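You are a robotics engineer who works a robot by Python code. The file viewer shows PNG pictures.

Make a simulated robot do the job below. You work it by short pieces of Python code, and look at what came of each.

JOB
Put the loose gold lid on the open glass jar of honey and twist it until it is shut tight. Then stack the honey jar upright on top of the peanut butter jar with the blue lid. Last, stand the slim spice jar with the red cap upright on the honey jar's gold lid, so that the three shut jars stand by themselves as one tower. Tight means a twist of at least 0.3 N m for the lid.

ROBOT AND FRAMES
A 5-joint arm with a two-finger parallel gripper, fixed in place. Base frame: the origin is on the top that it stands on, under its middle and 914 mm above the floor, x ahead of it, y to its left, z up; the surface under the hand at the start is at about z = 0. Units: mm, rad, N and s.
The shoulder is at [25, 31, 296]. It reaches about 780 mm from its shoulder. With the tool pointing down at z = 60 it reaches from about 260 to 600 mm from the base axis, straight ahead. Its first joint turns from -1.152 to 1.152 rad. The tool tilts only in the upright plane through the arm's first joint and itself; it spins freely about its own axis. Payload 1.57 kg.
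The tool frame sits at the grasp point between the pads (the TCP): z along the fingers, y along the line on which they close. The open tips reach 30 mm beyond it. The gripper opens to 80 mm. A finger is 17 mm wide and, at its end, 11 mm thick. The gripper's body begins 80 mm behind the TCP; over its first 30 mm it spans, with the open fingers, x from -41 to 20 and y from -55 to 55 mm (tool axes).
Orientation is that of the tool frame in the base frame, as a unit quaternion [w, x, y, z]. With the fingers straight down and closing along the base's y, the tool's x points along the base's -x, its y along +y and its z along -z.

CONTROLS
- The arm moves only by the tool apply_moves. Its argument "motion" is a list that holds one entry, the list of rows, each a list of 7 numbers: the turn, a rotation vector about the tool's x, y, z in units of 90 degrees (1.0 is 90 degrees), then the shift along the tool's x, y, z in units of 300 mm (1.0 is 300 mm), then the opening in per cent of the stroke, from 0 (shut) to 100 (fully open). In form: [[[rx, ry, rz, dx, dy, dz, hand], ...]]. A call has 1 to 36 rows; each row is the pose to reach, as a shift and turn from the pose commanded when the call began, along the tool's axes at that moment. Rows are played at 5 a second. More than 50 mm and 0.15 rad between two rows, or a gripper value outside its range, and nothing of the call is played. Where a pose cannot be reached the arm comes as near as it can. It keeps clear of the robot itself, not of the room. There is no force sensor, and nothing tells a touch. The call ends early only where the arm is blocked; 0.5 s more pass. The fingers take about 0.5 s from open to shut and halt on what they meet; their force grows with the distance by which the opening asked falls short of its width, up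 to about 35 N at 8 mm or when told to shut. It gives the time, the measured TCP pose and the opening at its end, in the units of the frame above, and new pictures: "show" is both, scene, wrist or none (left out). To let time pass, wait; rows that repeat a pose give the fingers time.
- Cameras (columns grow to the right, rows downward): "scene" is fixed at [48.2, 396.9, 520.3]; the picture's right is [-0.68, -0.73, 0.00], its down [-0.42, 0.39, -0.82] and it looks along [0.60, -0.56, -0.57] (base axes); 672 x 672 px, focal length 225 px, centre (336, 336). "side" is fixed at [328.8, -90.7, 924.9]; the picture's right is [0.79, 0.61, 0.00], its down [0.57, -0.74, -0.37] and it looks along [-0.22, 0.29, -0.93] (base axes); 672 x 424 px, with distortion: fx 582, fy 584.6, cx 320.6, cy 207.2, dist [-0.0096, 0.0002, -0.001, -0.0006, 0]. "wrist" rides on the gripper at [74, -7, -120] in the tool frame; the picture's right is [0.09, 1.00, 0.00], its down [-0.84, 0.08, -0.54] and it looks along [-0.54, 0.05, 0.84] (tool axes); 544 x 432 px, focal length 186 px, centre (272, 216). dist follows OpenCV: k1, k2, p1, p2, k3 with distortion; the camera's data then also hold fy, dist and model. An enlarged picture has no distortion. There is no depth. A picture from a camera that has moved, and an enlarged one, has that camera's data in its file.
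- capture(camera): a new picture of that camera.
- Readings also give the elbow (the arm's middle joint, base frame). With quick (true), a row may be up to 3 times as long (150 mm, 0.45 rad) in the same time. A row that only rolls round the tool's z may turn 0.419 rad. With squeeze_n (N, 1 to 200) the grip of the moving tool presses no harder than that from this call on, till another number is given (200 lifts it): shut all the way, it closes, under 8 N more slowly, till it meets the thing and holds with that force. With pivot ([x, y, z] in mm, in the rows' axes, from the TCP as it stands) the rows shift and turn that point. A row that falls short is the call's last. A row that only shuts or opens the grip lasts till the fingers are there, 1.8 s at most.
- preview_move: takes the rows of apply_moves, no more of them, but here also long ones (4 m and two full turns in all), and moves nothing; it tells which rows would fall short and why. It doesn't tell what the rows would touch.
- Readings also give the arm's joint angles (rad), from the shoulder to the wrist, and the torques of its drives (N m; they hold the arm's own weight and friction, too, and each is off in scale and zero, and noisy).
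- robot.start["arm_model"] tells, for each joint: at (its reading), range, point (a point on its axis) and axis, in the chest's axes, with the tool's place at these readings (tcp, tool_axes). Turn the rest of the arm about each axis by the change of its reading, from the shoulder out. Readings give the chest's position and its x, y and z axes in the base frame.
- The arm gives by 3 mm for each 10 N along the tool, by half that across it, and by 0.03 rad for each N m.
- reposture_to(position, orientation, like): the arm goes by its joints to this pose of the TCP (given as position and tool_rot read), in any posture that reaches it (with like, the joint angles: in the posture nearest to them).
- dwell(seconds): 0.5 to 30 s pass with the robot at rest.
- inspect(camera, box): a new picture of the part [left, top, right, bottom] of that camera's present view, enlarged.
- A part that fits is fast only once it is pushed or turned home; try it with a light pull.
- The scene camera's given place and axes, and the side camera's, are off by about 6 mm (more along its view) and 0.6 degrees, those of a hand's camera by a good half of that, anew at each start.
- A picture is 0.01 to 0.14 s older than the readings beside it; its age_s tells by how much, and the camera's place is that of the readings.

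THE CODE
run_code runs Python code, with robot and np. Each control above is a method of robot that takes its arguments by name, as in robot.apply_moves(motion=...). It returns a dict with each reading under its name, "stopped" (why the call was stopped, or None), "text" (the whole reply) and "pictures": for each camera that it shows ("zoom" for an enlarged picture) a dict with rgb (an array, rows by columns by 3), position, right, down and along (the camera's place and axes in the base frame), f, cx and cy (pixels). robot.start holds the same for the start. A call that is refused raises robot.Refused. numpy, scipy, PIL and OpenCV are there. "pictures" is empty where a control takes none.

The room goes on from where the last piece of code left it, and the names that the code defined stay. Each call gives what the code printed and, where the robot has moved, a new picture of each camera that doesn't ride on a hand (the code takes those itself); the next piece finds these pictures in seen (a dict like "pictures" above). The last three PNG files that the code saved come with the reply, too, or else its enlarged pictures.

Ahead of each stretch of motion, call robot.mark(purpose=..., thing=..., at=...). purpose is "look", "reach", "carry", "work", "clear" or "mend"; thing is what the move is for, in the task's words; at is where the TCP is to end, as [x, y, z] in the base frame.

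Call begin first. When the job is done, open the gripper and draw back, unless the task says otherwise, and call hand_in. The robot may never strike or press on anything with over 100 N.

Request:
begin()

```text
The code runs in /workdir/runs/start0.
time: 0.0
position: [192.3, 243.8, 419.1]
tool_rot: [0.0, 0.0, 1.0, 0.0]
gripper_width: 80.3
joint angles: [-0.901, -0.175, 0.0, 1.557, 0.0, 1.759, 0.901]
joint torques: [-0.4, -3.5, 0.07, -3.04, 0.01, 0.05, -0.07]
elbow: [12.5, 15.4, 552.0]
chest position: [0.5, -0.3, 295.5]
chest axes: [[1.0, -0.0002, 0.0], [0.0002, 1.0, 0.0], [0.0, 0.0, 1.0]]
at 0 s; pictures: scene, side
```

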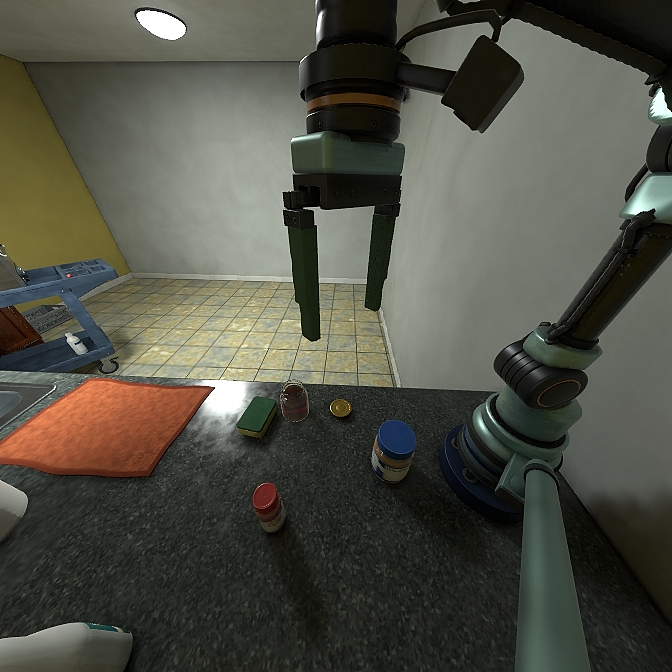

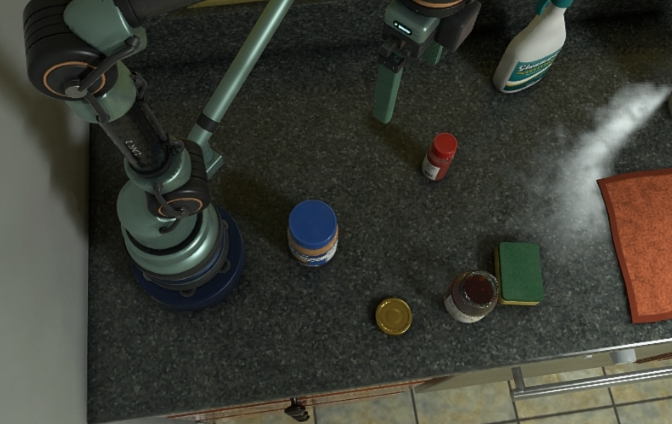

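```python
import json, pprint
s=robot.start
for k,v in s.items():
    if k!='pictures': print(k, v)
for k,p in s['pictures'].items():
    print(k,{a:(b if a!='rgb' else b.shape) for a,b in p.items()})
r=robot.inspect(camera='side',box=[360,240,520,360])
print(r['text'])
print({a:(b if a!='rgb' else b.shape) for a,b in r['pictures']['zoom'].items()})
z1=r['pictures']['zoom']
r=robot.inspect(camera='scene',box=[260,360,370,440]); z2=r['pictures']['zoom']
r=robot.capture(camera='wrist'); w0=r['pictures']['wrist']
from PIL import Image
Image.fromarray(z1['rgb']).save('a.png');Image.fromarray(z2['rgb']).save('b.png');Image.fromarray(w0['rgb']).save('c.png')
```

```text
stopped None
text time: 0.0
position: [192.3, 243.8, 419.1]
tool_rot: [0.0, 0.0, 1.0, 0.0]
gripper_width: 80.3
joint angles: [-0.901, -0.175, 0.0, 1.557, 0.0, 1.759, 0.901]
joint torques: [-0.4, -3.5, 0.07, -3.04, 0.01, 0.05, -0.07]
elbow: [12.5, 15.4, 552.0]
chest position: [0.5, -0.3, 295.5]
chest axes: [[1.0, -0.0002, 0.0], [0.0002, 1.0, 0.0], [0.0, 0.0, 1.0]]
time 0.0
position [192.3, 243.8, 419.1]
tool_rot [0.0, 0.0, 1.0, 0.0]
gripper_width 80.3
joint angles [-0.901, -0.175, 0.0, 1.557, 0.0, 1.759, 0.901]
joint torques [-0.4, -3.5, 0.07, -3.04, 0.01, 0.05, -0.07]
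elbow [12.5, 15.4, 552.0]
chest position [0.5, -0.3, 295.5]
chest axes [[1.0, -0.0002, 0.0], [0.0002, 1.0, 0.0], [0.0, 0.0, 1.0]]
arm_model {'at': [-0.89972, -0.17471, 0.0, 1.55648, 0.0, 1.75964, 0.89989], 'range': [[-1.11701, 1.11701], [-1.46608, 2.05949], [0.0, 0.0], [0.03491, 2.56563], [0.0, 0.0], [-1.8675, 2.16421], [-3.00197, 3.00197]], 'point': [[0.0, 0.0, -106.0], [24.9, 31.3, 0.0], [16.5, 20.8, 76.1], [11.6, 14.7, 257.8], [68.0, 85.6, 299.4], [193.6, 243.8, 338.1], [193.6, 243.8, 278.1]], 'axis': [[0.0, 0.0, -1.0], [-0.7832, 0.6218, 0.0], [0.0, 0.0, 0.0], [-0.7832, 0.6218, 0.0], [0.0, 0.0, 0.0], [-0.7832, 0.6218, 0.0], [0.0, 0.0, -1.0]], 'slides': [False, False, False, False, False, False, False], 'tcp': [193.6, 243.8, 123.1], 'tool_axes': [[-1.0, 0.0002, 0.0], [0.0002, 1.0, 0.0], [0.0, 0.0, -1.0]]}
scene {'position': array([ 48.2, 396.9, 520.3]), 'right': array([-0.6796, -0.7336,  0.    ]), 'down': array([-0.4218,  0.3908, -0.8181]), 'along': array([ 0.6002, -0.556 , -0.575 ]), 'f': 225.2, 'cx': 336.0, 'cy': 336.0, 'age_s': 0.079, 'rgb': (672, 672, 3)}
wrist {'position': array([120.5, 237.4, 539.5]), 'right': array([-9.130e-02,  9.958e-01, -6.000e-04]), 'down': array([0.8359, 0.0769, 0.5434]), 'along': array([ 0.5413,  0.0491, -0.8395]), 'f': 185.7, 'cx': 272.0, 'cy': 216.0, 'age_s': 0.072, 'rgb': (432, 544, 3)}
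side {'position': array([328.8, -90.7, 924.9]), 'right': array([0.7933, 0.6089, 0.    ]), 'down': array([ 0.566 , -0.7374, -0.3686]), 'along': array([-0.2244,  0.2924, -0.9296]), 'f': 582.0, 'cx': 320.6, 'cy': 207.2, 'fy': 584.6, 'dist': array([-0.0096,  0.0002, -0.001 , -0.0006,  0.    ]), 'model': 'radial', 'age_s': 0.092, 'rgb': (424, 672, 3)}
3.52 times; it has an f, cx and cy of its own
{'position': array([328.8, -90.7, 924.9]), 'right': array([0.7933, 0.6089, 0.    ]), 'down': array([ 0.566 , -0.7374, -0.3686]), 'along': array([-0.2244,  0.2924, -0.9296]), 'f': 2048.5, 'cx': -85.5, 'cy': -115.1, 'age_s': 0.092, 'rgb': (422, 672, 3)}
at 0 s; pictures: a.png, b.png, c.png
```

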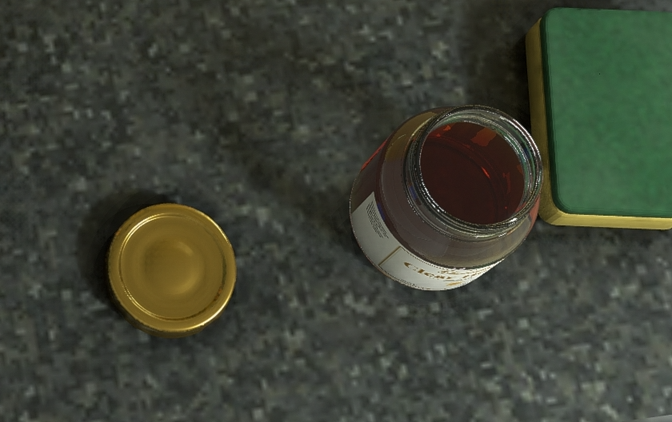

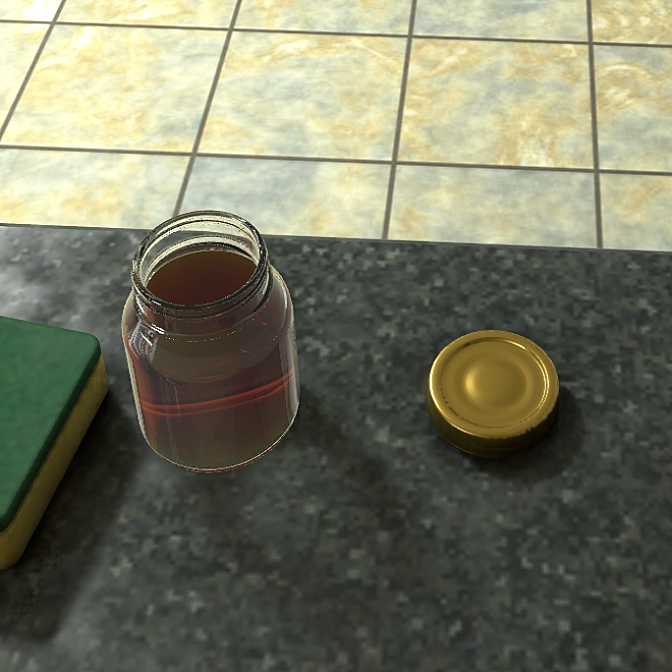

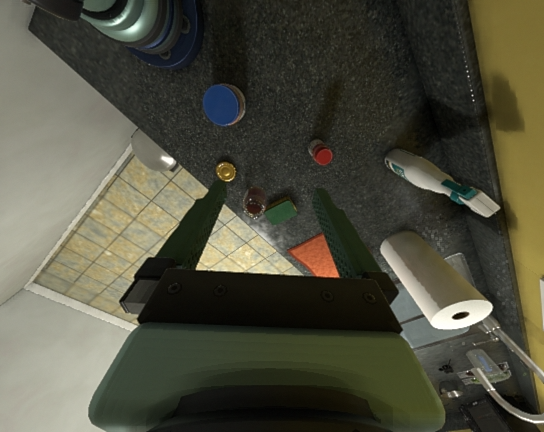

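```python
import cv2
from PIL import Image
Z={}
def zoom(name,cam,box):
    r=robot.inspect(camera=cam,box=box); p=r['pictures']['zoom']; Z[name]=p
    Image.fromarray(p['rgb']).save(name+'.png'); print(name,p['rgb'].shape,p['f'],p['cx'],p['cy']); return p
def ray(p,u,v):
    d=p['along']+p['right']*(u-p['cx'])/p['f']+p['down']*(v-p['cy'])/p.get('fy',p['f'])
    return d/np.linalg.norm(d)
def atz(p,u,v,z):
    d=ray(p,u,v); return p['position']+d*(z-p['position'][2])/d[2]
def proj(p,X):
    X=np.asarray(X,float)-p['position']
    zz=X@p['along']
    return np.stack([p['cx']+p['f']*(X@p['right'])/zz,p['cy']+p.get('fy',p['f'])*(X@p['down'])/zz],-1)
def tri(*obs):
    A=np.zeros((3,3));b=np.zeros(3)
    for p,u,v in obs:
        d=ray(p,u,v);M=np.eye(3)-np.outer(d,d);A+=M;b+=M@p['position']
    X=np.linalg.solve(A,b)
    res=[np.linalg.norm(np.cross(X-p['position'],ray(p,u,v))) for p,u,v in obs]
    return X,res
Z['z1']=z1;Z['z2']=z2
zoom('pb_side','side',[260,190,370,275])
zoom('pb_scene','scene',[350,405,440,495])
zoom('sp_side','side',[390,120,490,190])
```

```text
pb_side (422, 672, 3) 2904.9 363.9 85.3
pb_scene (672, 672, 3) 1681.5 -104.5 -515.2
sp_side (422, 672, 3) 3524.9 -387.9 525.8
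at 0 s; pictures: pb_side.png, pb_scene.png, sp_side.png
```

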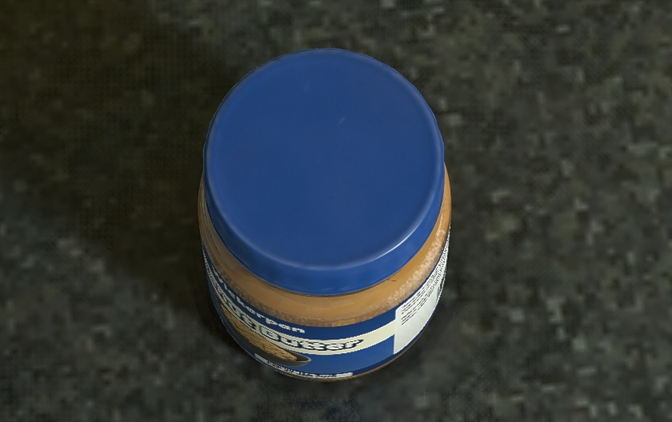

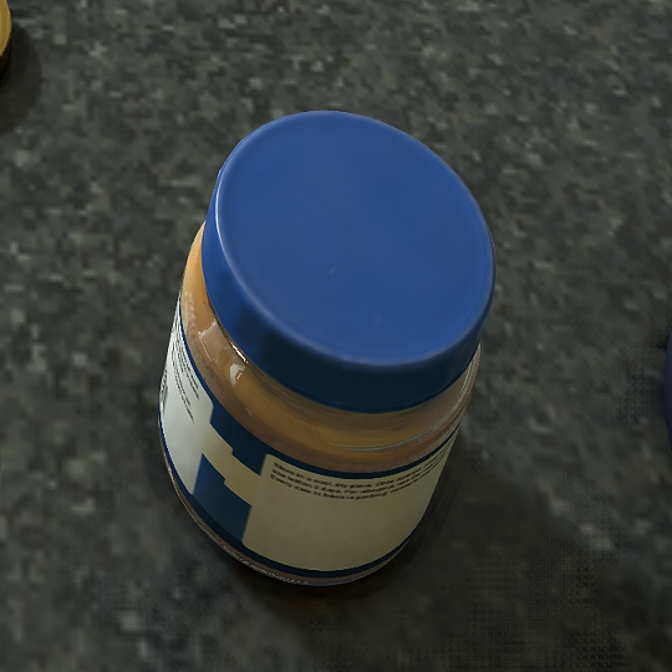

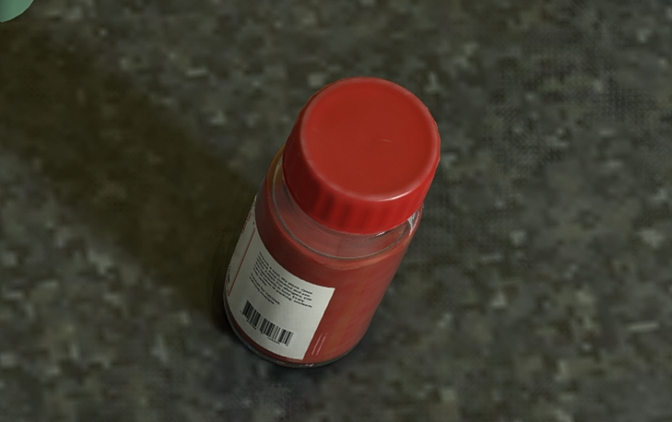

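```python
zoom('sp_scene','scene',[230,470,310,550])
zoom('w_hl','wrist',[200,150,300,230])
zoom('w_pb','wrist',[190,70,350,190])
```

```text
sp_scene (672, 672, 3) 1891.7 890.4 -1125.6
w_hl (432, 544, 3) 1002.6 390.8 356.4
w_pb (432, 544, 3) 631.2 278.8 508.4
at 0 s; pictures: sp_scene.png, w_hl.png, w_pb.png
```

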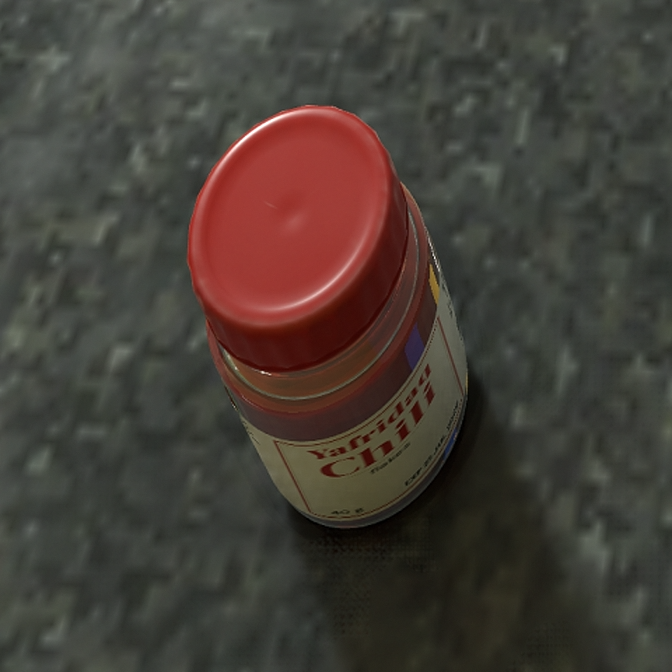

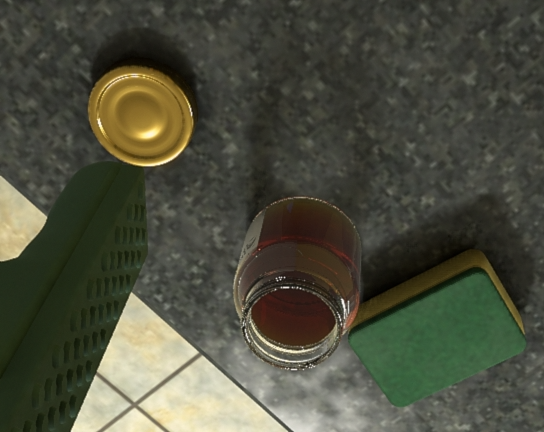

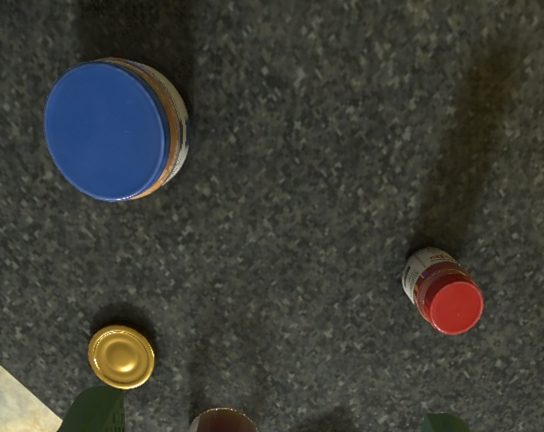

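```python
np.set_printoptions(precision=2,suppress=True,linewidth=160)
O={'lid':[('z1',171,267),('z2',494,382),('w_hl',141,116)],
'honey':[('z1',478,166),('z2',201,260),('w_hl',292,326)],
'pb':[('pb_side',324,159),('pb_scene',354,238),('w_pb',105,132)],
'sp':[('sp_side',368,140),('sp_scene',293,214),('w_pb',457,307)]}
for k,o in O.items():
    ob=[(Z[n],u,v) for n,u,v in o]
    print(k,tri(*ob))
    for i,j in [(0,1),(0,2),(1,2)]: print('   ',i,j,tri(ob[i],ob[j]))
```

```text
lid (array([315.93, 122.29,  16.92]), [np.float64(5.591504394888167), np.float64(6.502086924085077), np.float64(2.0592073240777586)])
    0 1 (array([315.81, 123.35,  15.98]), [np.float64(5.954504752589698), np.float64(5.954504752589647)])
    0 2 (array([312.85, 119.9 ,  21.75]), [np.float64(2.2590796105474986), np.float64(2.259079610547551)])
    1 2 (array([324.72, 118.45,   3.14]), [np.float64(3.264965669908008), np.float64(3.2649656699080434)])
honey (array([391.85, 213.44, 100.12]), [np.float64(3.566563117067002), np.float64(6.3483554795962664), np.float64(2.9248879364253226)])
    0 1 (array([392.43, 214.73, 100.65]), [np.float64(4.932123088866643), np.float64(4.932123088866626)])
    0 2 (array([389.03, 210.92, 101.34]), [np.float64(0.2627966541007844), np.float64(0.2627966541006699)])
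    1 2 (array([399.66, 212.37,  91.62]), [np.float64(4.284123230543725), np.float64(4.284123230543655)])
pb (array([143.24, 140.25, 112.03]), [np.float64(5.772372206093465), np.float64(5.235939857114349), np.float64(3.2165623728958646)])
    0 1 (array([141.95, 141.62, 110.95]), [np.float64(5.201933798952019), np.float64(5.201933798951973)])
    0 2 (array([142.27, 138.16, 120.31]), [np.float64(3.158288727365729), np.float64(3.1582887273656963)])
    1 2 (array([147.96, 135.33,  97.8 ]), [np.float64(1.8384222905354086), np.float64(1.8384222905354366)])
sp (array([226.76, 373.23, 108.6 ]), [np.float64(4.900439725660761), np.float64(8.445730058198974), np.float64(5.558238036790512)])
    0 1 (array([226.43, 375.93, 110.16]), [np.float64(6.265850795143435), np.float64(6.26585079514343)])
    0 2 (array([223.52, 364.03, 121.25]), [np.float64(0.4816321595336084), np.float64(0.48163215953352806)])
    1 2 (array([236.08, 376.61,  88.49]), [np.float64(5.383592077773048), np.float64(5.383592077773015)])
at 0 s; pictures: none, as the robot has not moved
```

```python
from scipy.spatial.transform import Rotation as Rot
R0=np.diag([-1.,1,-1])
def Rdown(psi): return R0@Rot.from_rotvec([0,0,psi]).as_matrix()
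def quat2R(q): return Rot.from_quat([q[1],q[2],q[3],q[0]]).as_matrix()
CMD={'p':np.array(robot.start['position'],float),'psi':0.0,'g':100.}
def rows_for(poses):
    Rc=Rdown(CMD['psi']); out=[]
    for p,psi,g in poses:
        d=Rc.T@(np.asarray(p,float)-CMD['p'])/300
        out.append([0,0,(psi-CMD['psi'])/(np.pi/2),*map(float,d),float(g)])
    return out
def az(p): return np.arctan2(p[1],p[0])
def psi_for(p,q7): return q7-az(p)
def prev(poses):
    r=robot.preview_move(motion=[rows_for(poses)]); print(r['text']); return r
L=np.array([316,122,0.]);H=np.array([392,213,0.]);P=np.array([143,140,0.]);S=np.array([227,373,0.])
up=lambda p,z: np.array([p[0],p[1],z],float)
prev([(up(L,250),-1.6,100),(up(L,130),psi_for(L,-2.9),100),(up(L,32),psi_for(L,-2.9),100),(up(L,140),psi_for(L,-2.9),100),(up(H,140),psi_for(H,-2.9),100),(up(H,120),psi_for(H,-2.9),100),(up(H,120),psi_for(H,-1),100),(up(H,120),psi_for(H,1),100),(up(H,120),psi_for(H,2.9),100)])
for q7 in [-2.9,-1.5,0,1.5,2.9]:
    print(q7); prev([(up(P,330),psi_for(P,(q7+0.9)/2),100),(up(P,300),psi_for(P,q7),100),(up(P,235),psi_for(P,q7),100),(up(P,225),psi_for(P,q7),100),(up(P,215),psi_for(P,q7),100),(up(P,205),psi_for(P,q7),100)])
prev([(up(S,200),psi_for(S,0),100),(up(S,90),psi_for(S,0),100),(up(S,350),psi_for(S,0),100),(up(P,350),psi_for(P,0),100),(up(P,300),psi_for(P,0),100)])
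```

```text
every row is in reach
-2.9
would fall short: row 6 (row 6: joint 3 at its end (1 is at the shoulder); short by 10.0 mm and 0.0 rad; no clear posture reaches the last pose from here; it does with the tool turned by [-0.14, 0.227, 0.0] rad about the base axes)
-1.5
would fall short: row 6 (row 6: joint 3 at its end (1 is at the shoulder); short by 9.0 mm and 0.0 rad; no clear posture reaches the last pose from here; it does with the tool turned by [-0.175, 0.192, 0.0] rad about the base axes)
0
would fall short: row 6 (row 6: joint 3 at its end (1 is at the shoulder); short by 10.0 mm and 0.0 rad; no clear posture reaches the last pose from here; it does with the tool turned by [-0.175, 0.192, 0.0] rad about the base axes)
1.5
would fall short: row 6 (row 6: joint 3 at its end (1 is at the shoulder); short by 10.0 mm and 0.0 rad; no clear posture reaches the last pose from here; it does with the tool turned by [-0.192, 0.175, 0.0] rad about the base axes)
2.9
would fall short: row 6 (row 6: joint 3 at its end (1 is at the shoulder); short by 10.0 mm and 0.0 rad; no clear posture reaches the last pose from here; it does with the tool turned by [-0.227, 0.14, 0.0] rad about the base axes)
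every row is in reach
at 0 s; pictures: scene, side
```

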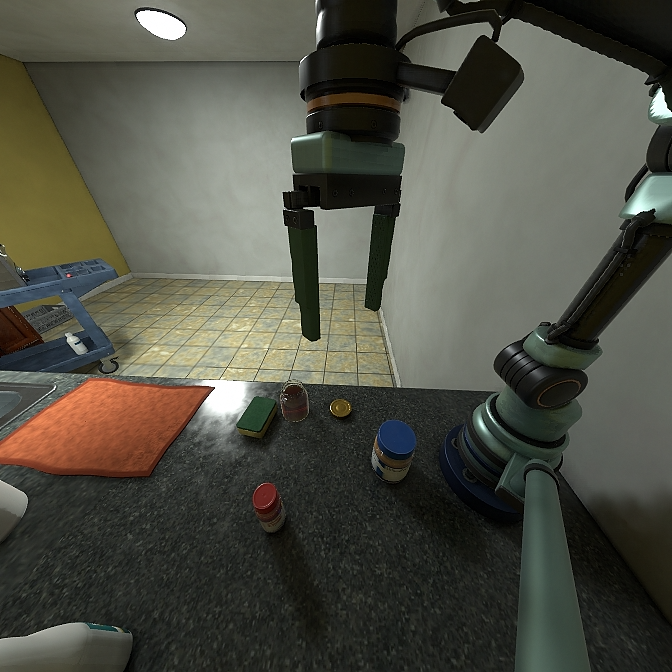

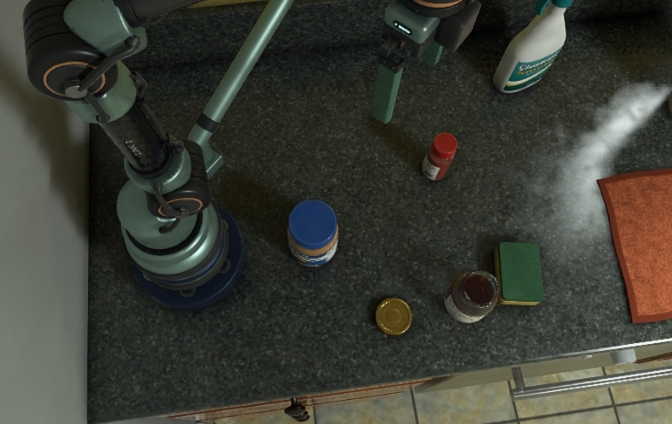

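```python
LOG=[]
def play(poses,show='none',**kw):
    r=robot.apply_moves(motion=[rows_for(poses)],show=show,**kw)
    p,psi,g=poses[-1]
    if r['stopped'] is None:
        CMD.update(p=np.array(p,float),psi=psi,g=g)
    else: print('STOPPED',r['stopped'])
    LOG.append(r); report(r); return r
def report(r):
    R=quat2R(r['tool_rot']); e=Rot.from_matrix(R@Rdown(CMD['psi']).T).as_rotvec()
    print('t',r['time'],'pos',r['position'],'cmd',CMD['p'],'rot err(base,mrad)',e*1000,'w',r['gripper_width'],'\n   q',r['joint angles'],'tau',r['joint torques'])
def line(p1,psi1,g1=None,n=None,p0=None,psi0=None,g0=None,step=35.,astep=0.14,ease=True):
    p0=CMD['p'] if p0 is None else np.asarray(p0,float); psi0=CMD['psi'] if psi0 is None else psi0; g0=CMD['g'] if g0 is None else g0
    g1=g0 if g1 is None else g1; p1=np.asarray(p1,float)
    def prof(n):
        if not ease or n<4: return np.arange(1,n+1)/n
        w=np.ones(n); w[0]=w[-1]=0.5; return np.cumsum(w)/w.sum()
    if n is None:
        n=1
        while True:
            m=np.diff(np.r_[0,prof(n)]).max()
            if m*np.linalg.norm(p1-p0)<=step and m*abs(psi1-psi0)<=astep: break
            n+=1
    return [(p0+(p1-p0)*s,psi0+(psi1-psi0)*s,g0+(g1-g0)*s) for s in prof(n)]
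WV={}
def wshot(name,box=None):
    if box is None:
        r=robot.capture(camera='wrist'); p=r['pictures']['wrist']; Z[name]=p; Image.fromarray(p['rgb']).save(name+'.png')
    else: p=zoom(name,'wrist',box)
    p['tcp']=np.array(LOG[-1]['position'],float); p['R']=quat2R(LOG[-1]['tool_rot']); p['cam']='wrist'
    return p
for n in ['w_hl','w_pb']:
    Z[n]['tcp']=np.array(robot.start['position'],float); Z[n]['R']=R0.copy(); Z[n]['cam']='wrist'
robot.mark(purpose='reach',thing='gold lid',at=[316,122,32])
r=play(line([275,165,255],-1.75,100))
p=wshot('wa')
print(proj(p,[[316,122,15],[392,213,100],[143,140,112],[227,373,108]]))
```

```text
t 3.2 pos [277.3, 163.7, 255.6] cmd [275. 165. 255.] rot err(base,mrad) [-0.25  2.82 -0.7 ] w 80.3 
   q [-0.536, -0.126, 0.0, 2.056, 0.0, 1.215, -1.215] tau [-0.33, -4.3, -0.03, -2.82, -0.01, 0.04, -0.05]
[[255.98 113.15]
 [189.81 167.91]
 [364.57 168.  ]
 [267.81 263.65]]
at 3 s; pictures: scene, side, wa.png
```

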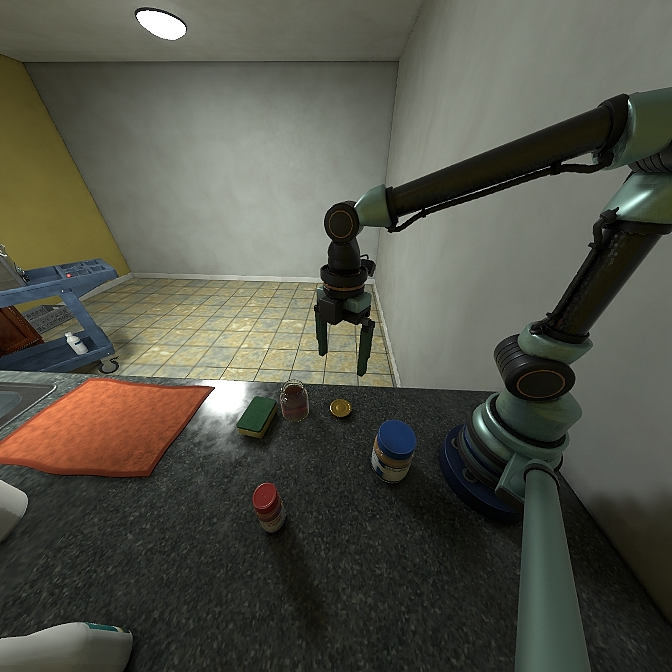

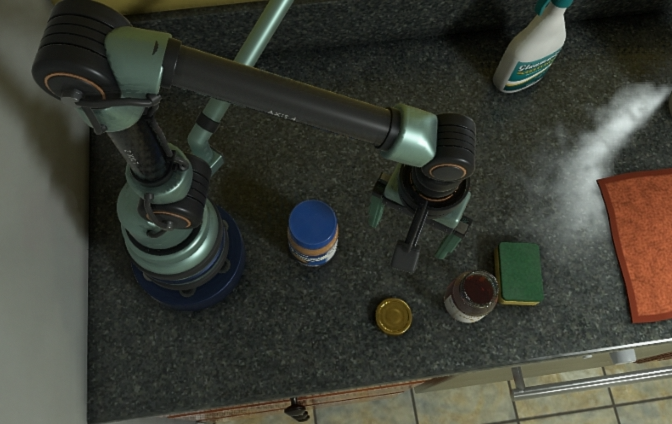

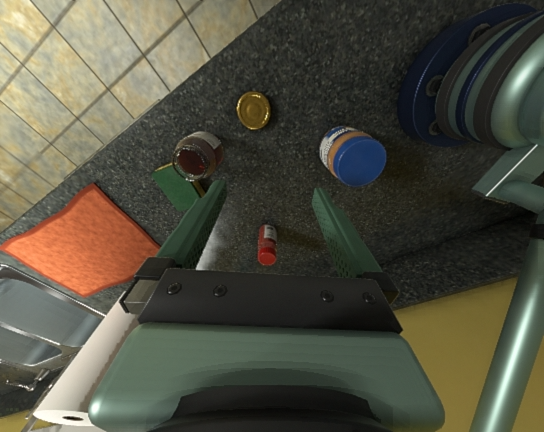

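```python
wshot('wa_hl',[160,80,285,190]); wshot('wa_pb',[300,110,405,195]); wshot('wa_sp',[225,212,310,280])
```

```text
wa_hl (432, 544, 3) 729.1 466.4 534.1
wa_pb (432, 544, 3) 943.6 -137.1 538.7
wa_sp (432, 544, 3) 1179.5 300.6 25.4
at 3 s; pictures: wa_hl.png, wa_pb.png, wa_sp.png
```

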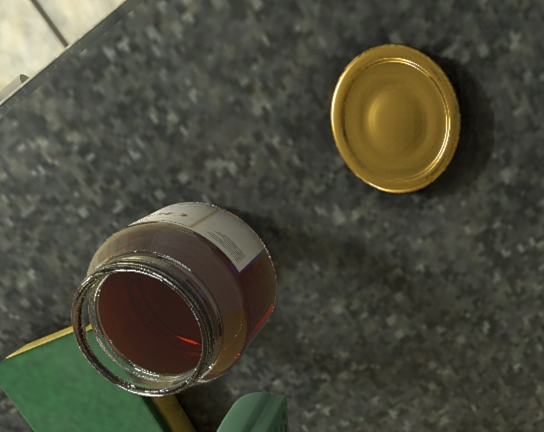

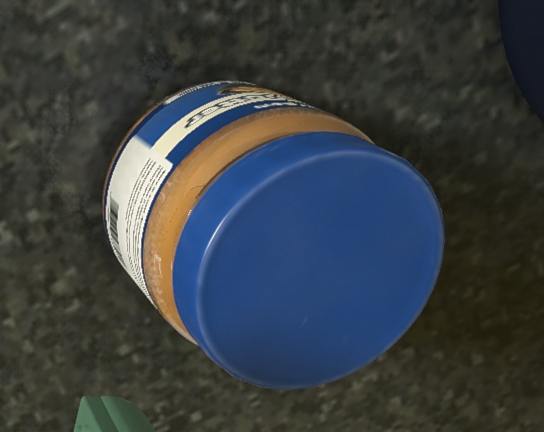

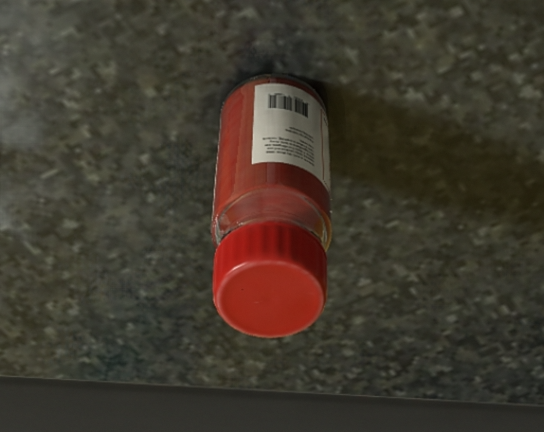

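```python
print(tri((Z['w_hl'],141,116),(Z['wa_hl'],393,118)))
print(tri((Z['w_hl'],292,326),(Z['wa_hl'],142,329)))
print(tri((Z['w_pb'],105,132),(Z['wa_pb'],320,268)))
print(tri((Z['w_pb'],457,307),(Z['wa_sp'],269,298)))
r=play(line([314,121,100],psi_for(L,-2.92),100))
p=wshot('wb')
print(proj(p,[[316,122,15],[392,213,100],[143,140,112],[227,373,108]]))
```

```text
(array([321.28, 118.54,   6.16]), [np.float64(1.0682999593687894), np.float64(1.0682999593689373)])
(array([396.03, 210.51,  90.48]), [np.float64(0.13304760074464106), np.float64(0.13304760074450508)])
(array([145.91, 135.66, 103.19]), [np.float64(0.14734334347334482), np.float64(0.14734334347335207)])
(array([229.28, 370.99,  97.13]), [np.float64(0.1550935753331074), np.float64(0.15509357533321086)])
t 6.1 pos [315.1, 121.8, 99.2] cmd [314. 121. 100.] rot err(base,mrad) [-1.99 -0.15  3.32] w 80.3 
   q [-0.367, 0.269, 0.0, 2.206, 0.0, 0.67, -2.927] tau [-0.03, -5.68, 0.07, -2.32, 0.0, 0.09, -0.06]
[[270.79 171.11]
 [125.38  40.21]
 [221.32 331.96]
 [-57.59 241.64]]
at 6 s; pictures: scene, side, wb.png
```

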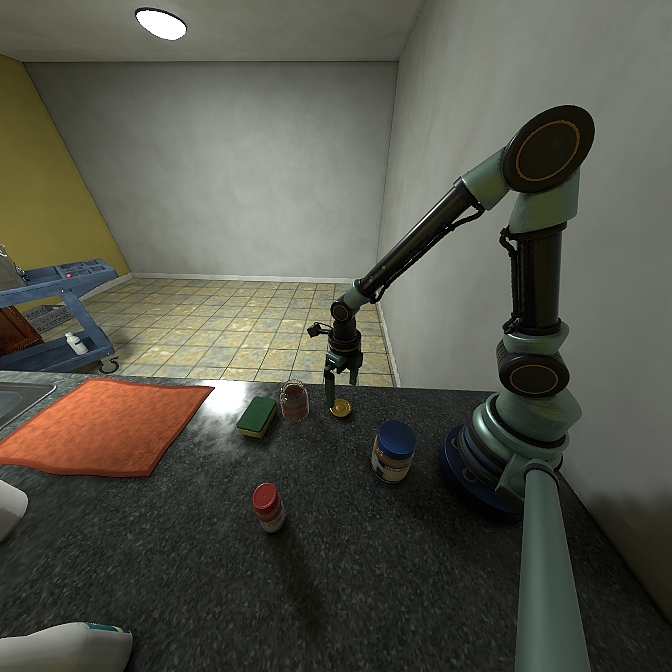

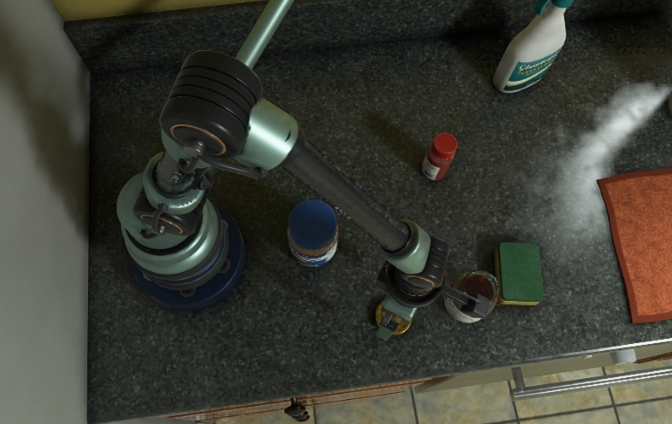

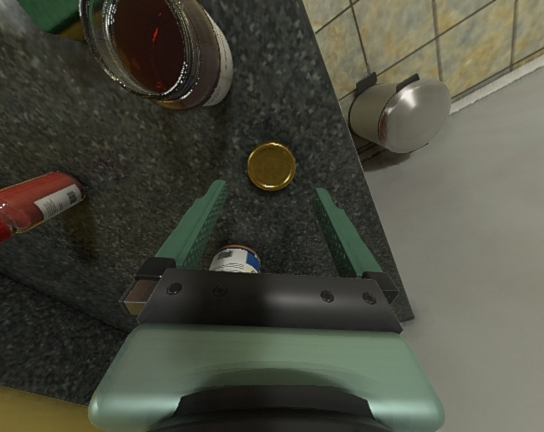

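```python
wshot('wb_l',[195,120,350,240]); wshot('wb_h',[70,0,250,143]); wshot('wb_sp',[0,110,200,270])
zoom('sc_b','scene',[305,365,375,435]); zoom('si_b','side',[350,270,450,350])
Image.fromarray(Z['wb_l']['rgb']).save('a.png');Image.fromarray(Z['wb_h']['rgb']).save('b.png');Image.fromarray(Z['sc_b']['rgb']).save('c.png')
```

```text
wb_l (432, 544, 3) 651.6 270.2 342.3
wb_h (432, 544, 3) 560.9 610.3 652.5
wb_sp (432, 544, 3) 501.3 734.4 286.2
sc_b (672, 672, 3) 2161.9 297.6 -278.4
si_b (422, 672, 3) 3078.2 -84.9 -331.2
at 6 s; pictures: a.png, b.png, c.png
```

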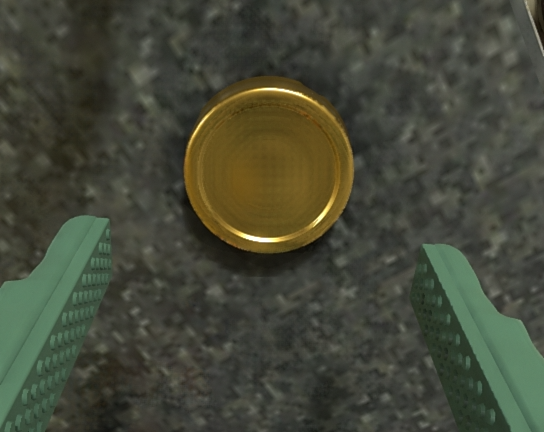

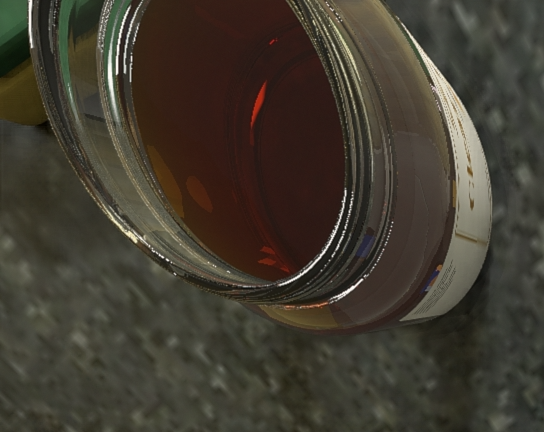

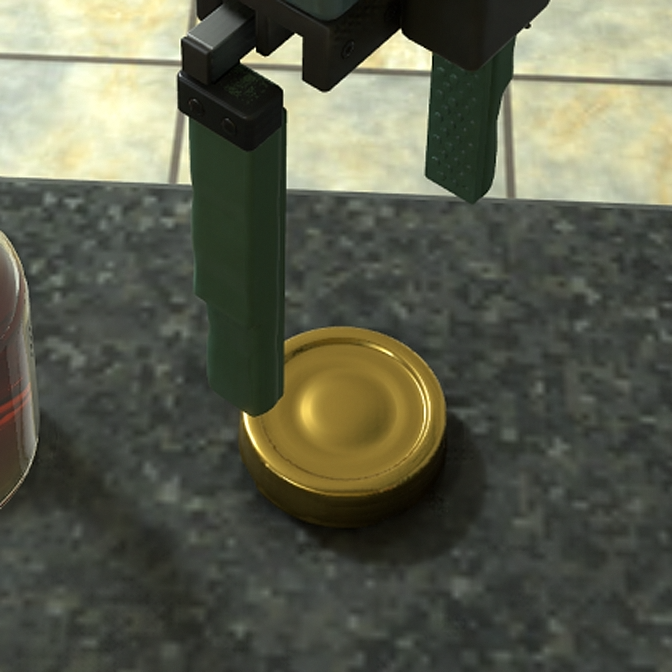

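```python
from scipy.optimize import least_squares
from scipy import ndimage as ndi
zoom('sc_t1','scene',[280,400,400,520]); zoom('sc_t2','scene',[190,440,310,560]); zoom('si_t1','side',[230,250,400,380]); zoom('si_t2','side',[340,110,540,240])
wshot('wb_t',[180,60,360,204])
for n,p in Z.items():
    if 'cam' not in p: p['cam']='scene' if p['position'][2]<600 else 'side'
X0,Y0,RES=80,20,0.5
gx,gy=np.meshgrid(X0+RES*np.arange(860),Y0+RES*np.arange(960))
def ortho(p,z=0):
    G=np.stack([gx,gy,np.full_like(gx,z)],-1)
    uv=proj(p,G).astype(np.float32); front=((G-p['position'])@p['along'])>10
    g=cv2.cvtColor(p['rgb'],cv2.COLOR_RGB2GRAY).astype(np.float32)
    im=cv2.remap(np.log(g+10),uv[...,0]-0.5,uv[...,1]-0.5,cv2.INTER_CUBIC)
    h,w=g.shape; m=front&(uv[...,0]>2)&(uv[...,0]<w-2)&(uv[...,1]>2)&(uv[...,1]<h-2)
    rgb=cv2.remap(p['rgb'],uv[...,0]-0.5,uv[...,1]-0.5,cv2.INTER_LINEAR).astype(np.float32)
    rgb=cv2.GaussianBlur(rgb,(0,0),1.5)
    sat=(rgb.max(-1)-rgb.min(-1))/(rgb.max(-1)+10)
    m&=ndi.binary_erosion(sat<0.3,iterations=2)
    hp=cv2.GaussianBlur(im,(0,0),1.6)-cv2.GaussianBlur(im,(0,0),8)
    return hp,m
def matches(a,b,oa,ob,hs=26,sr=44,stride=40,thr=0.62):
    (ia,ma),(ib,mb)=oa,ob; out=[]
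    for r in range(hs+sr,ia.shape[0]-hs-sr,stride):
        for c in range(hs+sr,ia.shape[1]-hs-sr,stride):
            if ma[r-hs:r+hs+1,c-hs:c+hs+1].mean()<0.97 or not mb[r,c]: continue
            T=ia[r-hs:r+hs+1,c-hs:c+hs+1]; I=ib[r-hs-sr:r+hs+sr+1,c-hs-sr:c+hs+sr+1]
            cc=cv2.matchTemplate(I,T,cv2.TM_CCOEFF_NORMED); i,j=np.unravel_index(cc.argmax(),cc.shape)
            if cc[i,j]<thr or min(i,j)==0 or max(i,j)==2*sr: continue
            rr,c2=r+i-sr,c+j-sr
            if mb[rr-hs:rr+hs+1,c2-hs:c2+hs+1].mean()<0.97: continue
            di=0.5*(cc[i-1,j]-cc[i+1,j])/(cc[i-1,j]-2*cc[i,j]+cc[i+1,j]); dj=0.5*(cc[i,j-1]-cc[i,j+1])/(cc[i,j-1]-2*cc[i,j]+cc[i,j+1])
            A=np.array([X0+RES*c,Y0+RES*r,0]);B=np.array([X0+RES*(c2+dj),Y0+RES*(rr+di),0])
            out.append((a,proj(Z[a],A),b,proj(Z[b],B),B-A,cc[i,j]))
    return out
def key(n):
    p=Z[n]; return p['cam'] if p['cam']!='wrist' else tuple(p['tcp'])
names=[n for n in Z if n not in('wa','wb')]
OR={n:ortho(Z[n]) for n in names}
M=[]
for i,a in enumerate(names):
    for b in names[i+1:]:
        if key(a)==key(b): continue
        m=matches(a,b,OR[a],OR[b])
        if len(m)>=3:
            d=np.array([x[4][:2] for x in m]); md=np.median(d,0); m=[x for x in m if np.linalg.norm(x[4][:2]-md)<5]
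            if len(m)>=3: M+=m; print(a,b,len(m),md,np.std([x[4][:2] for x in m],0))
print(len(M))
```

```text
sc_t1 (672, 672, 3) 1261.1 313.6 -358.4
sc_t2 (672, 672, 3) 1261.1 817.6 -582.4
si_t1 (422, 672, 3) 1894.1 353.9 -138.7
si_t2 (422, 672, 3) 1895.4 -53.7 315.4
wb_t (432, 544, 3) 557.0 278.0 468.0
z1 z2 39 [12.13  4.78] [0.91 0.51]
z1 w_hl 30 [ 6.97 -2.63] [0.61 0.77]
z1 w_pb 35 [ 7.57 -2.64] [0.73 0.68]
z1 wa_hl 38 [ 8.05 -1.63] [1.04 0.95]
z1 wb_l 11 [8.15 0.18] [0.84 0.98]
z1 wb_h 3 [ 5.6  -1.18] [0.65 1.13]
z1 wb_sp 3 [ 6.46 -2.05] [0.23 0.1 ]
z1 sc_b 13 [12.08  4.12] [0.74 0.52]
z1 sc_t1 31 [12.08  4.79] [0.68 0.45]
z1 wb_t 15 [5.85 0.3 ] [0.96 1.  ]
z2 w_hl 38 [-5.71 -7.1 ] [1.47 1.21]
z2 w_pb 47 [-4.57 -7.33] [1.61 0.96]
z2 wa_hl 34 [-4.13 -6.72] [1.18 1.56]
z2 wb_l 18 [-2.79 -4.8 ] [1.3  1.55]
z2 wb_h 3 [-9.46 -6.55] [1.82 1.04]
z2 wb_sp 4 [-6.37 -6.71] [0.47 0.23]
z2 si_b 10 [-11.33  -5.32] [0.65 0.88]
z2 si_t1 17 [-10.82  -5.22] [0.45 0.46]
z2 wb_t 28 [-5.54 -3.13] [1.43 1.65]
pb_side w_pb 12 [ 9.55 -3.44] [0.38 0.52]
pb_side wa_pb 3 [11.63 -4.05] [0.7 0.4]
pb_side wb_l 3 [ 9.85 -0.97] [0.46 0.22]
pb_side sc_t1 11 [12.06  5.81] [0.29 0.15]
pb_scene w_pb 13 [-1.8  -7.28] [0.41 0.73]
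pb_scene wa_pb 3 [ 0.49 -8.73] [0.23 0.21]
pb_scene wb_l 10 [-1.21 -4.32] [0.63 0.78]
pb_scene si_t1 11 [-10.45  -5.76] [0.43 0.57]
sp_side w_pb 5 [ 7.74 -6.96] [0.93 0.84]
sp_side wa_sp 9 [ 8.58 -8.05] [1.13 0.67]
sp_side wb_sp 4 [ 7.8  -5.36] [1.15 0.56]
sp_side sc_t2 6 [15.89  5.72] [0.2  0.18]
sp_scene w_pb 6 [ -5.81 -10.87] [1.19 0.57]
sp_scene wa_sp 3 [ -7.62 -13.47] [0.38 0.69]
sp_scene wb_sp 5 [-6.44 -9.76] [1.06 0.79]
sp_scene si_t2 7 [-14.22  -5.28] [0.76 0.19]
w_hl wa_hl 31 [1.18 0.54] [0.17 0.48]
w_hl wb_l 3 [-0.28  1.85] [0.31 0.63]
w_hl wb_h 5 [-0.86  1.21] [0.12 0.38]
w_hl wb_sp 14 [-0.54  1.14] [0.2  0.12]
w_hl sc_b 12 [5.16 5.72] [1.19 0.67]
w_hl si_b 5 [-6.56  1.77] [0.61 0.33]
w_hl sc_t1 29 [5.47 7.85] [1.03 0.91]
w_hl sc_t2 11 [6.99 9.59] [0.63 0.38]
w_hl si_t2 5 [-7.45  4.98] [0.31 0.14]
w_hl wb_t 11 [-0.71  2.13] [0.41 0.61]
w_pb wa_hl 30 [1.29 0.35] [0.21 0.37]
w_pb wa_pb 8 [ 2.16 -0.33] [0.45 0.36]
w_pb wa_sp 18 [ 0.91 -1.09] [0.47 0.46]
w_pb wb_l 26 [0.52 2.43] [0.43 0.6 ]
w_pb wb_h 5 [-0.81  1.22] [0.11 0.45]
w_pb wb_sp 57 [-0.23  1.01] [0.35 0.15]
w_pb sc_b 18 [2.79 6.47] [1.36 0.66]
w_pb si_b 10 [-8.36  1.53] [0.76 0.31]
w_pb sc_t1 95 [3.53 8.44] [1.65 1.34]
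w_pb sc_t2 37 [ 8.66 10.77] [1.55 1.61]
w_pb si_t1 28 [-8.68  1.24] [0.52 0.49]
w_pb si_t2 65 [-7.78  5.79] [1.47 1.  ]
w_pb wb_t 11 [-0.51  2.12] [0.44 0.75]
wa_hl wb_l 3 [-1.76  1.14] [0.16 0.15]
wa_hl wb_h 3 [-1.71  1.12] [1.75 0.44]
wa_hl wb_sp 5 [-1.68  1.22] [0.05 0.08]
wa_hl sc_b 13 [4.05 4.94] [1.2  1.01]
wa_hl si_b 8 [-7.85  0.82] [1.6 0.6]
wa_hl sc_t1 29 [3.52 7.43] [1.33 0.97]
wa_hl wb_t 11 [-1.99  1.16] [0.44 0.26]
wa_pb sc_t1 6 [-0.19 10.06] [0.59 0.8 ]
wa_pb si_t1 3 [-11.27   1.32] [0.72 0.16]
wa_sp wb_sp 13 [-1.93  2.16] [0.49 0.8 ]
wa_sp sc_t2 10 [ 7.99 14.23] [1.47 1.19]
wa_sp si_t2 24 [-8.52  7.8 ] [1.55 1.17]
wb_l sc_b 10 [2.88 3.49] [1.43 1.19]
wb_l si_b 6 [-8.56 -1.6 ] [0.26 0.68]
wb_l sc_t1 23 [1.94 5.03] [1.44 1.02]
wb_l si_t1 25 [-8.96 -1.81] [1.2  1.15]
wb_sp sc_t1 30 [5.19 8.49] [1.2  0.94]
wb_sp sc_t2 10 [6.63 9.05] [0.61 0.82]
wb_sp si_t2 40 [-8.66  4.6 ] [1.48 0.63]
sc_b si_b 12 [-10.94  -4.31] [0.96 1.15]
sc_b si_t1 14 [-10.45  -5.15] [0.32 0.45]
sc_b wb_t 16 [-5.22 -2.97] [1.5  1.26]
si_b sc_t1 7 [10.86  5.38] [0.66 0.48]
si_b wb_t 6 [5.6  0.63] [1.07 0.87]
sc_t1 si_t1 23 [-10.78  -5.58] [0.52 0.27]
sc_t1 si_t2 14 [-13.55  -5.31] [0.42 0.29]
sc_t1 wb_t 11 [-5.72 -5.31] [0.76 0.88]
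sc_t2 si_t2 47 [-15.8   -5.08] [1.03 0.5 ]
si_t1 wb_t 5 [6.85 2.37] [0.57 0.29]
1489
at 6 s; pictures: si_t1.png, si_t2.png, wb_t.png
```

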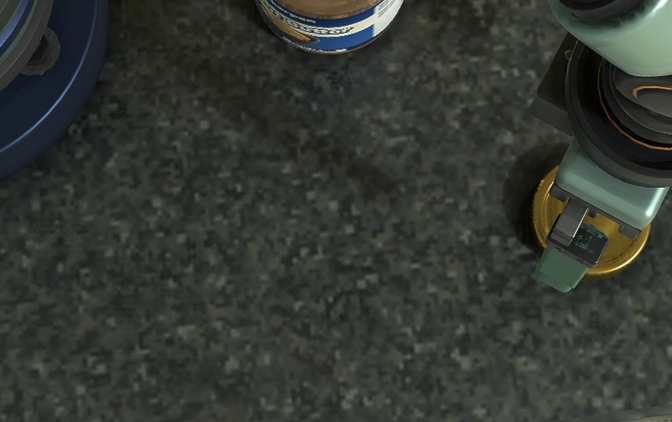

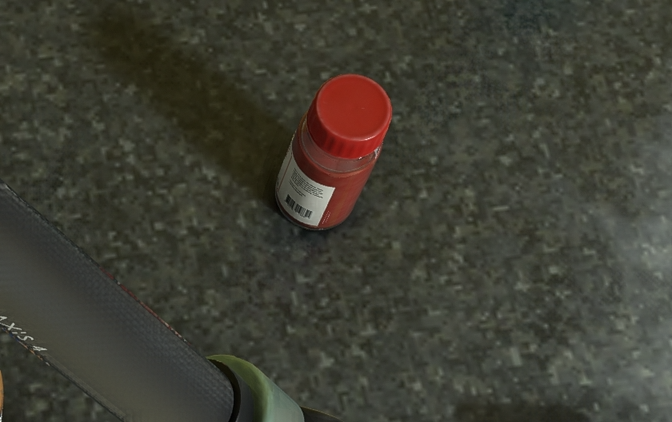

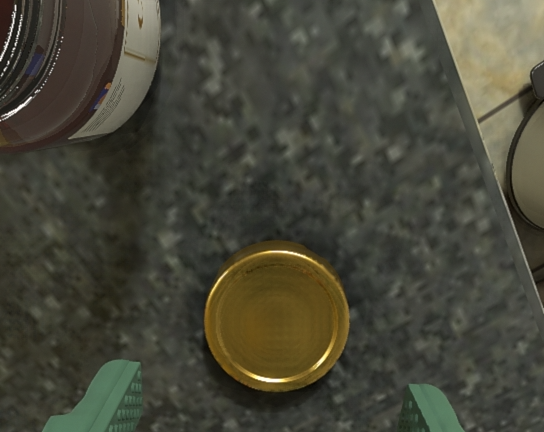

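```python
def corr(p,c,dp=None):
    q=dict(p)
    if p['cam']=='wrist':
        t=p['R']@c['wrist'][:3]; Rr=Rot.from_rotvec(p['R']@c['wrist'][3:]).as_matrix(); pos=p['position']+t
        d=c.get(tuple(p['tcp']))
        if d is not None:
            Rd=Rot.from_rotvec(d[3:]).as_matrix(); pos=p['tcp']+Rd@(pos-p['tcp'])+d[:3]; Rr=Rd@Rr
    else:
        pos=p['position']+c[p['cam']][:3]; Rr=Rot.from_rotvec(c[p['cam']][3:]).as_matrix()
    q['position']=pos
    for k in('right','down','along'): q[k]=Rr@p[k]
    return q
def rays(p,uv):
    uv=np.atleast_2d(uv); d=p['along']+np.outer((uv[:,0]-p['cx'])/p['f'],p['right'])+np.outer((uv[:,1]-p['cy'])/p.get('fy',p['f']),p['down']); return d
def onz(p,uv,z):
    d=rays(p,uv); return p['position']+d*((z-p['position'][2])/d[:,2])[:,None]
def solve(M,extra=None):
    grp={}
    for a,ua,b,ub,_,_ in M: grp.setdefault((a,b),[]).append((ua,ub))
    grp={k:(np.array([x[0] for x in v]),np.array([x[1] for x in v])) for k,v in grp.items()}
    used=sorted({n for k in grp for n in k})
    keys=['scene','side','wrist']+sorted({key(n) for n in used if Z[n]['cam']=='wrist'})
    sig=[[4,4,4,.008,.008,.008]]*2+[[2.5,2.5,2.5,.005,.005,.005]]+[[.7,.7,.7,.002,.002,.002]]*(len(keys)-3)
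    sig=np.array(sig).ravel()
    def unpack(x): 
        c={k:(x[:-1]*sig)[6*i:6*i+6] for i,k in enumerate(keys)}; c['zt']=x[-1]*1.0; return c
    def f(x):
        c=unpack(x); Q={n:corr(Z[n],c) for n in used}; r=[x]
        for (a,b),(ua,ub) in grp.items():
            r.append(((onz(Q[a],ua,c['zt'])-onz(Q[b],ub,c['zt']))[:,:2]/0.5).ravel())
        if extra: r.append(extra(c))
        return np.concatenate(r)
    s=least_squares(f,np.zeros(len(sig)+1),loss='soft_l1')
    c=unpack(s.x); res=s.fun[len(s.x):]
    print('rms mm',np.sqrt(np.mean(res**2))*.5)
    cov=np.linalg.inv(s.jac.T@s.jac); sd=np.sqrt(np.diag(cov))[:-1]*sig
    for i,k in enumerate(keys): print(k,c[k][:3],c[k][3:]*1000,'+-',sd[6*i:6*i+3])
    print('zt',c['zt']); return c
C=solve(M)
O['lid']+=[('wa_hl',393,118),('wb_l',269,170),('sc_b',345,410)]
O['honey']+=[('wa_hl',142,329)];O['pb']+=[('wa_pb',320,268)];O['sp']+=[('wa_sp',269,298)]
for k,o in O.items():
    X,res=tri(*[(corr(Z[n],C),u,v) for n,u,v in o]); print(k,X,np.array(res))
```

```text
rms mm 0.2078829588123819
scene [-0.42 -4.65 -7.87] [-11.1    4.82   7.74] +- [1.23 1.3  1.74]
side [-0.12  3.78 -7.5 ] [-2.5  -7.08 -2.72] +- [1.6  1.17 2.8 ]
wrist [ 1.05  0.2  -4.19] [-5.1  -0.93  5.93] +- [0.66 0.73 1.49]
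(np.float64(192.3), np.float64(243.8), np.float64(419.1)) [-0.21 -0.17 -0.05] [0.22 1.16 1.92] +- [0.67 0.66 0.62]
(np.float64(277.3), np.float64(163.7), np.float64(255.6)) [-0.03  0.4   0.28] [ 3.26  0.58 -2.29] +- [0.56 0.64 0.45]
(np.float64(315.1), np.float64(121.8), np.float64(99.2)) [ 0.27 -0.18 -0.04] [ 0.02 -0.7  -0.52] +- [0.67 0.64 0.61]
zt 0.09657275590509427
lid [318.97 119.84  11.37] [1.15 0.64 0.77 1.19 1.13 0.42]
honey [395.52 211.2   93.47] [1.01 0.28 0.42 1.14]
pb [144.86 138.09 109.06] [1.39 0.29 0.66 1.63]
sp [229.24 372.55 101.42] [0.11 0.39 0.68 0.44]
at 6 s; pictures: none, as the robot has not moved
```

```python
def circ(cx,cy,z,r,n=180):
    a=np.linspace(0,2*np.pi,n,endpoint=False); return np.stack([cx+r*np.cos(a),cy+r*np.sin(a),np.full(n,z)],-1)
def tile(n,curves,size=440,margin=1.25,gamma=0.75,ctr=None,half=None):
    p=corr(Z[n],C); uvs=[proj(p,c) for c in curves]; al=np.concatenate(uvs)
    lo,hi=al.min(0),al.max(0); ctr=(lo+hi)/2 if ctr is None else np.array(ctr); half=(hi-lo).max()/2*margin if half is None else half; s=size/(2*half)
    A=np.array([[s,0,size/2-0.5-s*(ctr[0]-0.5)],[0,s,size/2-0.5-s*(ctr[1]-0.5)]])
    im=cv2.warpAffine(p['rgb'],A,(size,size),flags=cv2.INTER_CUBIC); im=(255*(im/255.)**gamma).astype(np.uint8)
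    cols=[(0,255,255),(255,0,255),(0,255,0),(255,255,255),(255,80,0)]
    for i,uv in enumerate(uvs):
        for u in ((uv-ctr)*s+size/2-0.5)[::3 if len(uv)>100 else 1]: cv2.circle(im,(int(u[0]*16),int(u[1]*16)),16,cols[i%5],-1,cv2.LINE_AA,4)
    cv2.putText(im,n,(4,14),0,.5,(255,255,255)); return im
def sheet(fn,ns,curves,cols=3,**kw):
    ts=[tile(n,curves,**kw) for n in ns]
    while len(ts)%cols: ts.append(np.zeros_like(ts[0]))
    Image.fromarray(np.vstack([np.hstack(ts[i:i+cols]) for i in range(0,len(ts),cols)])).save(fn)
sheet('a.png',['z1','z2','w_hl','wa_hl','wb_l','sc_b'],[circ(319,119.8,11.5,26.5),circ(319,119.8,0,26.5)])
sheet('b.png',['z1','z2','w_hl','wa_hl','wb_h'],[circ(395.5,211.2,93.5,24),circ(395.5,211.2,3,33),circ(395.5,211.2,62,33)])
```

```text
at 6 s; pictures: a.png, b.png
```

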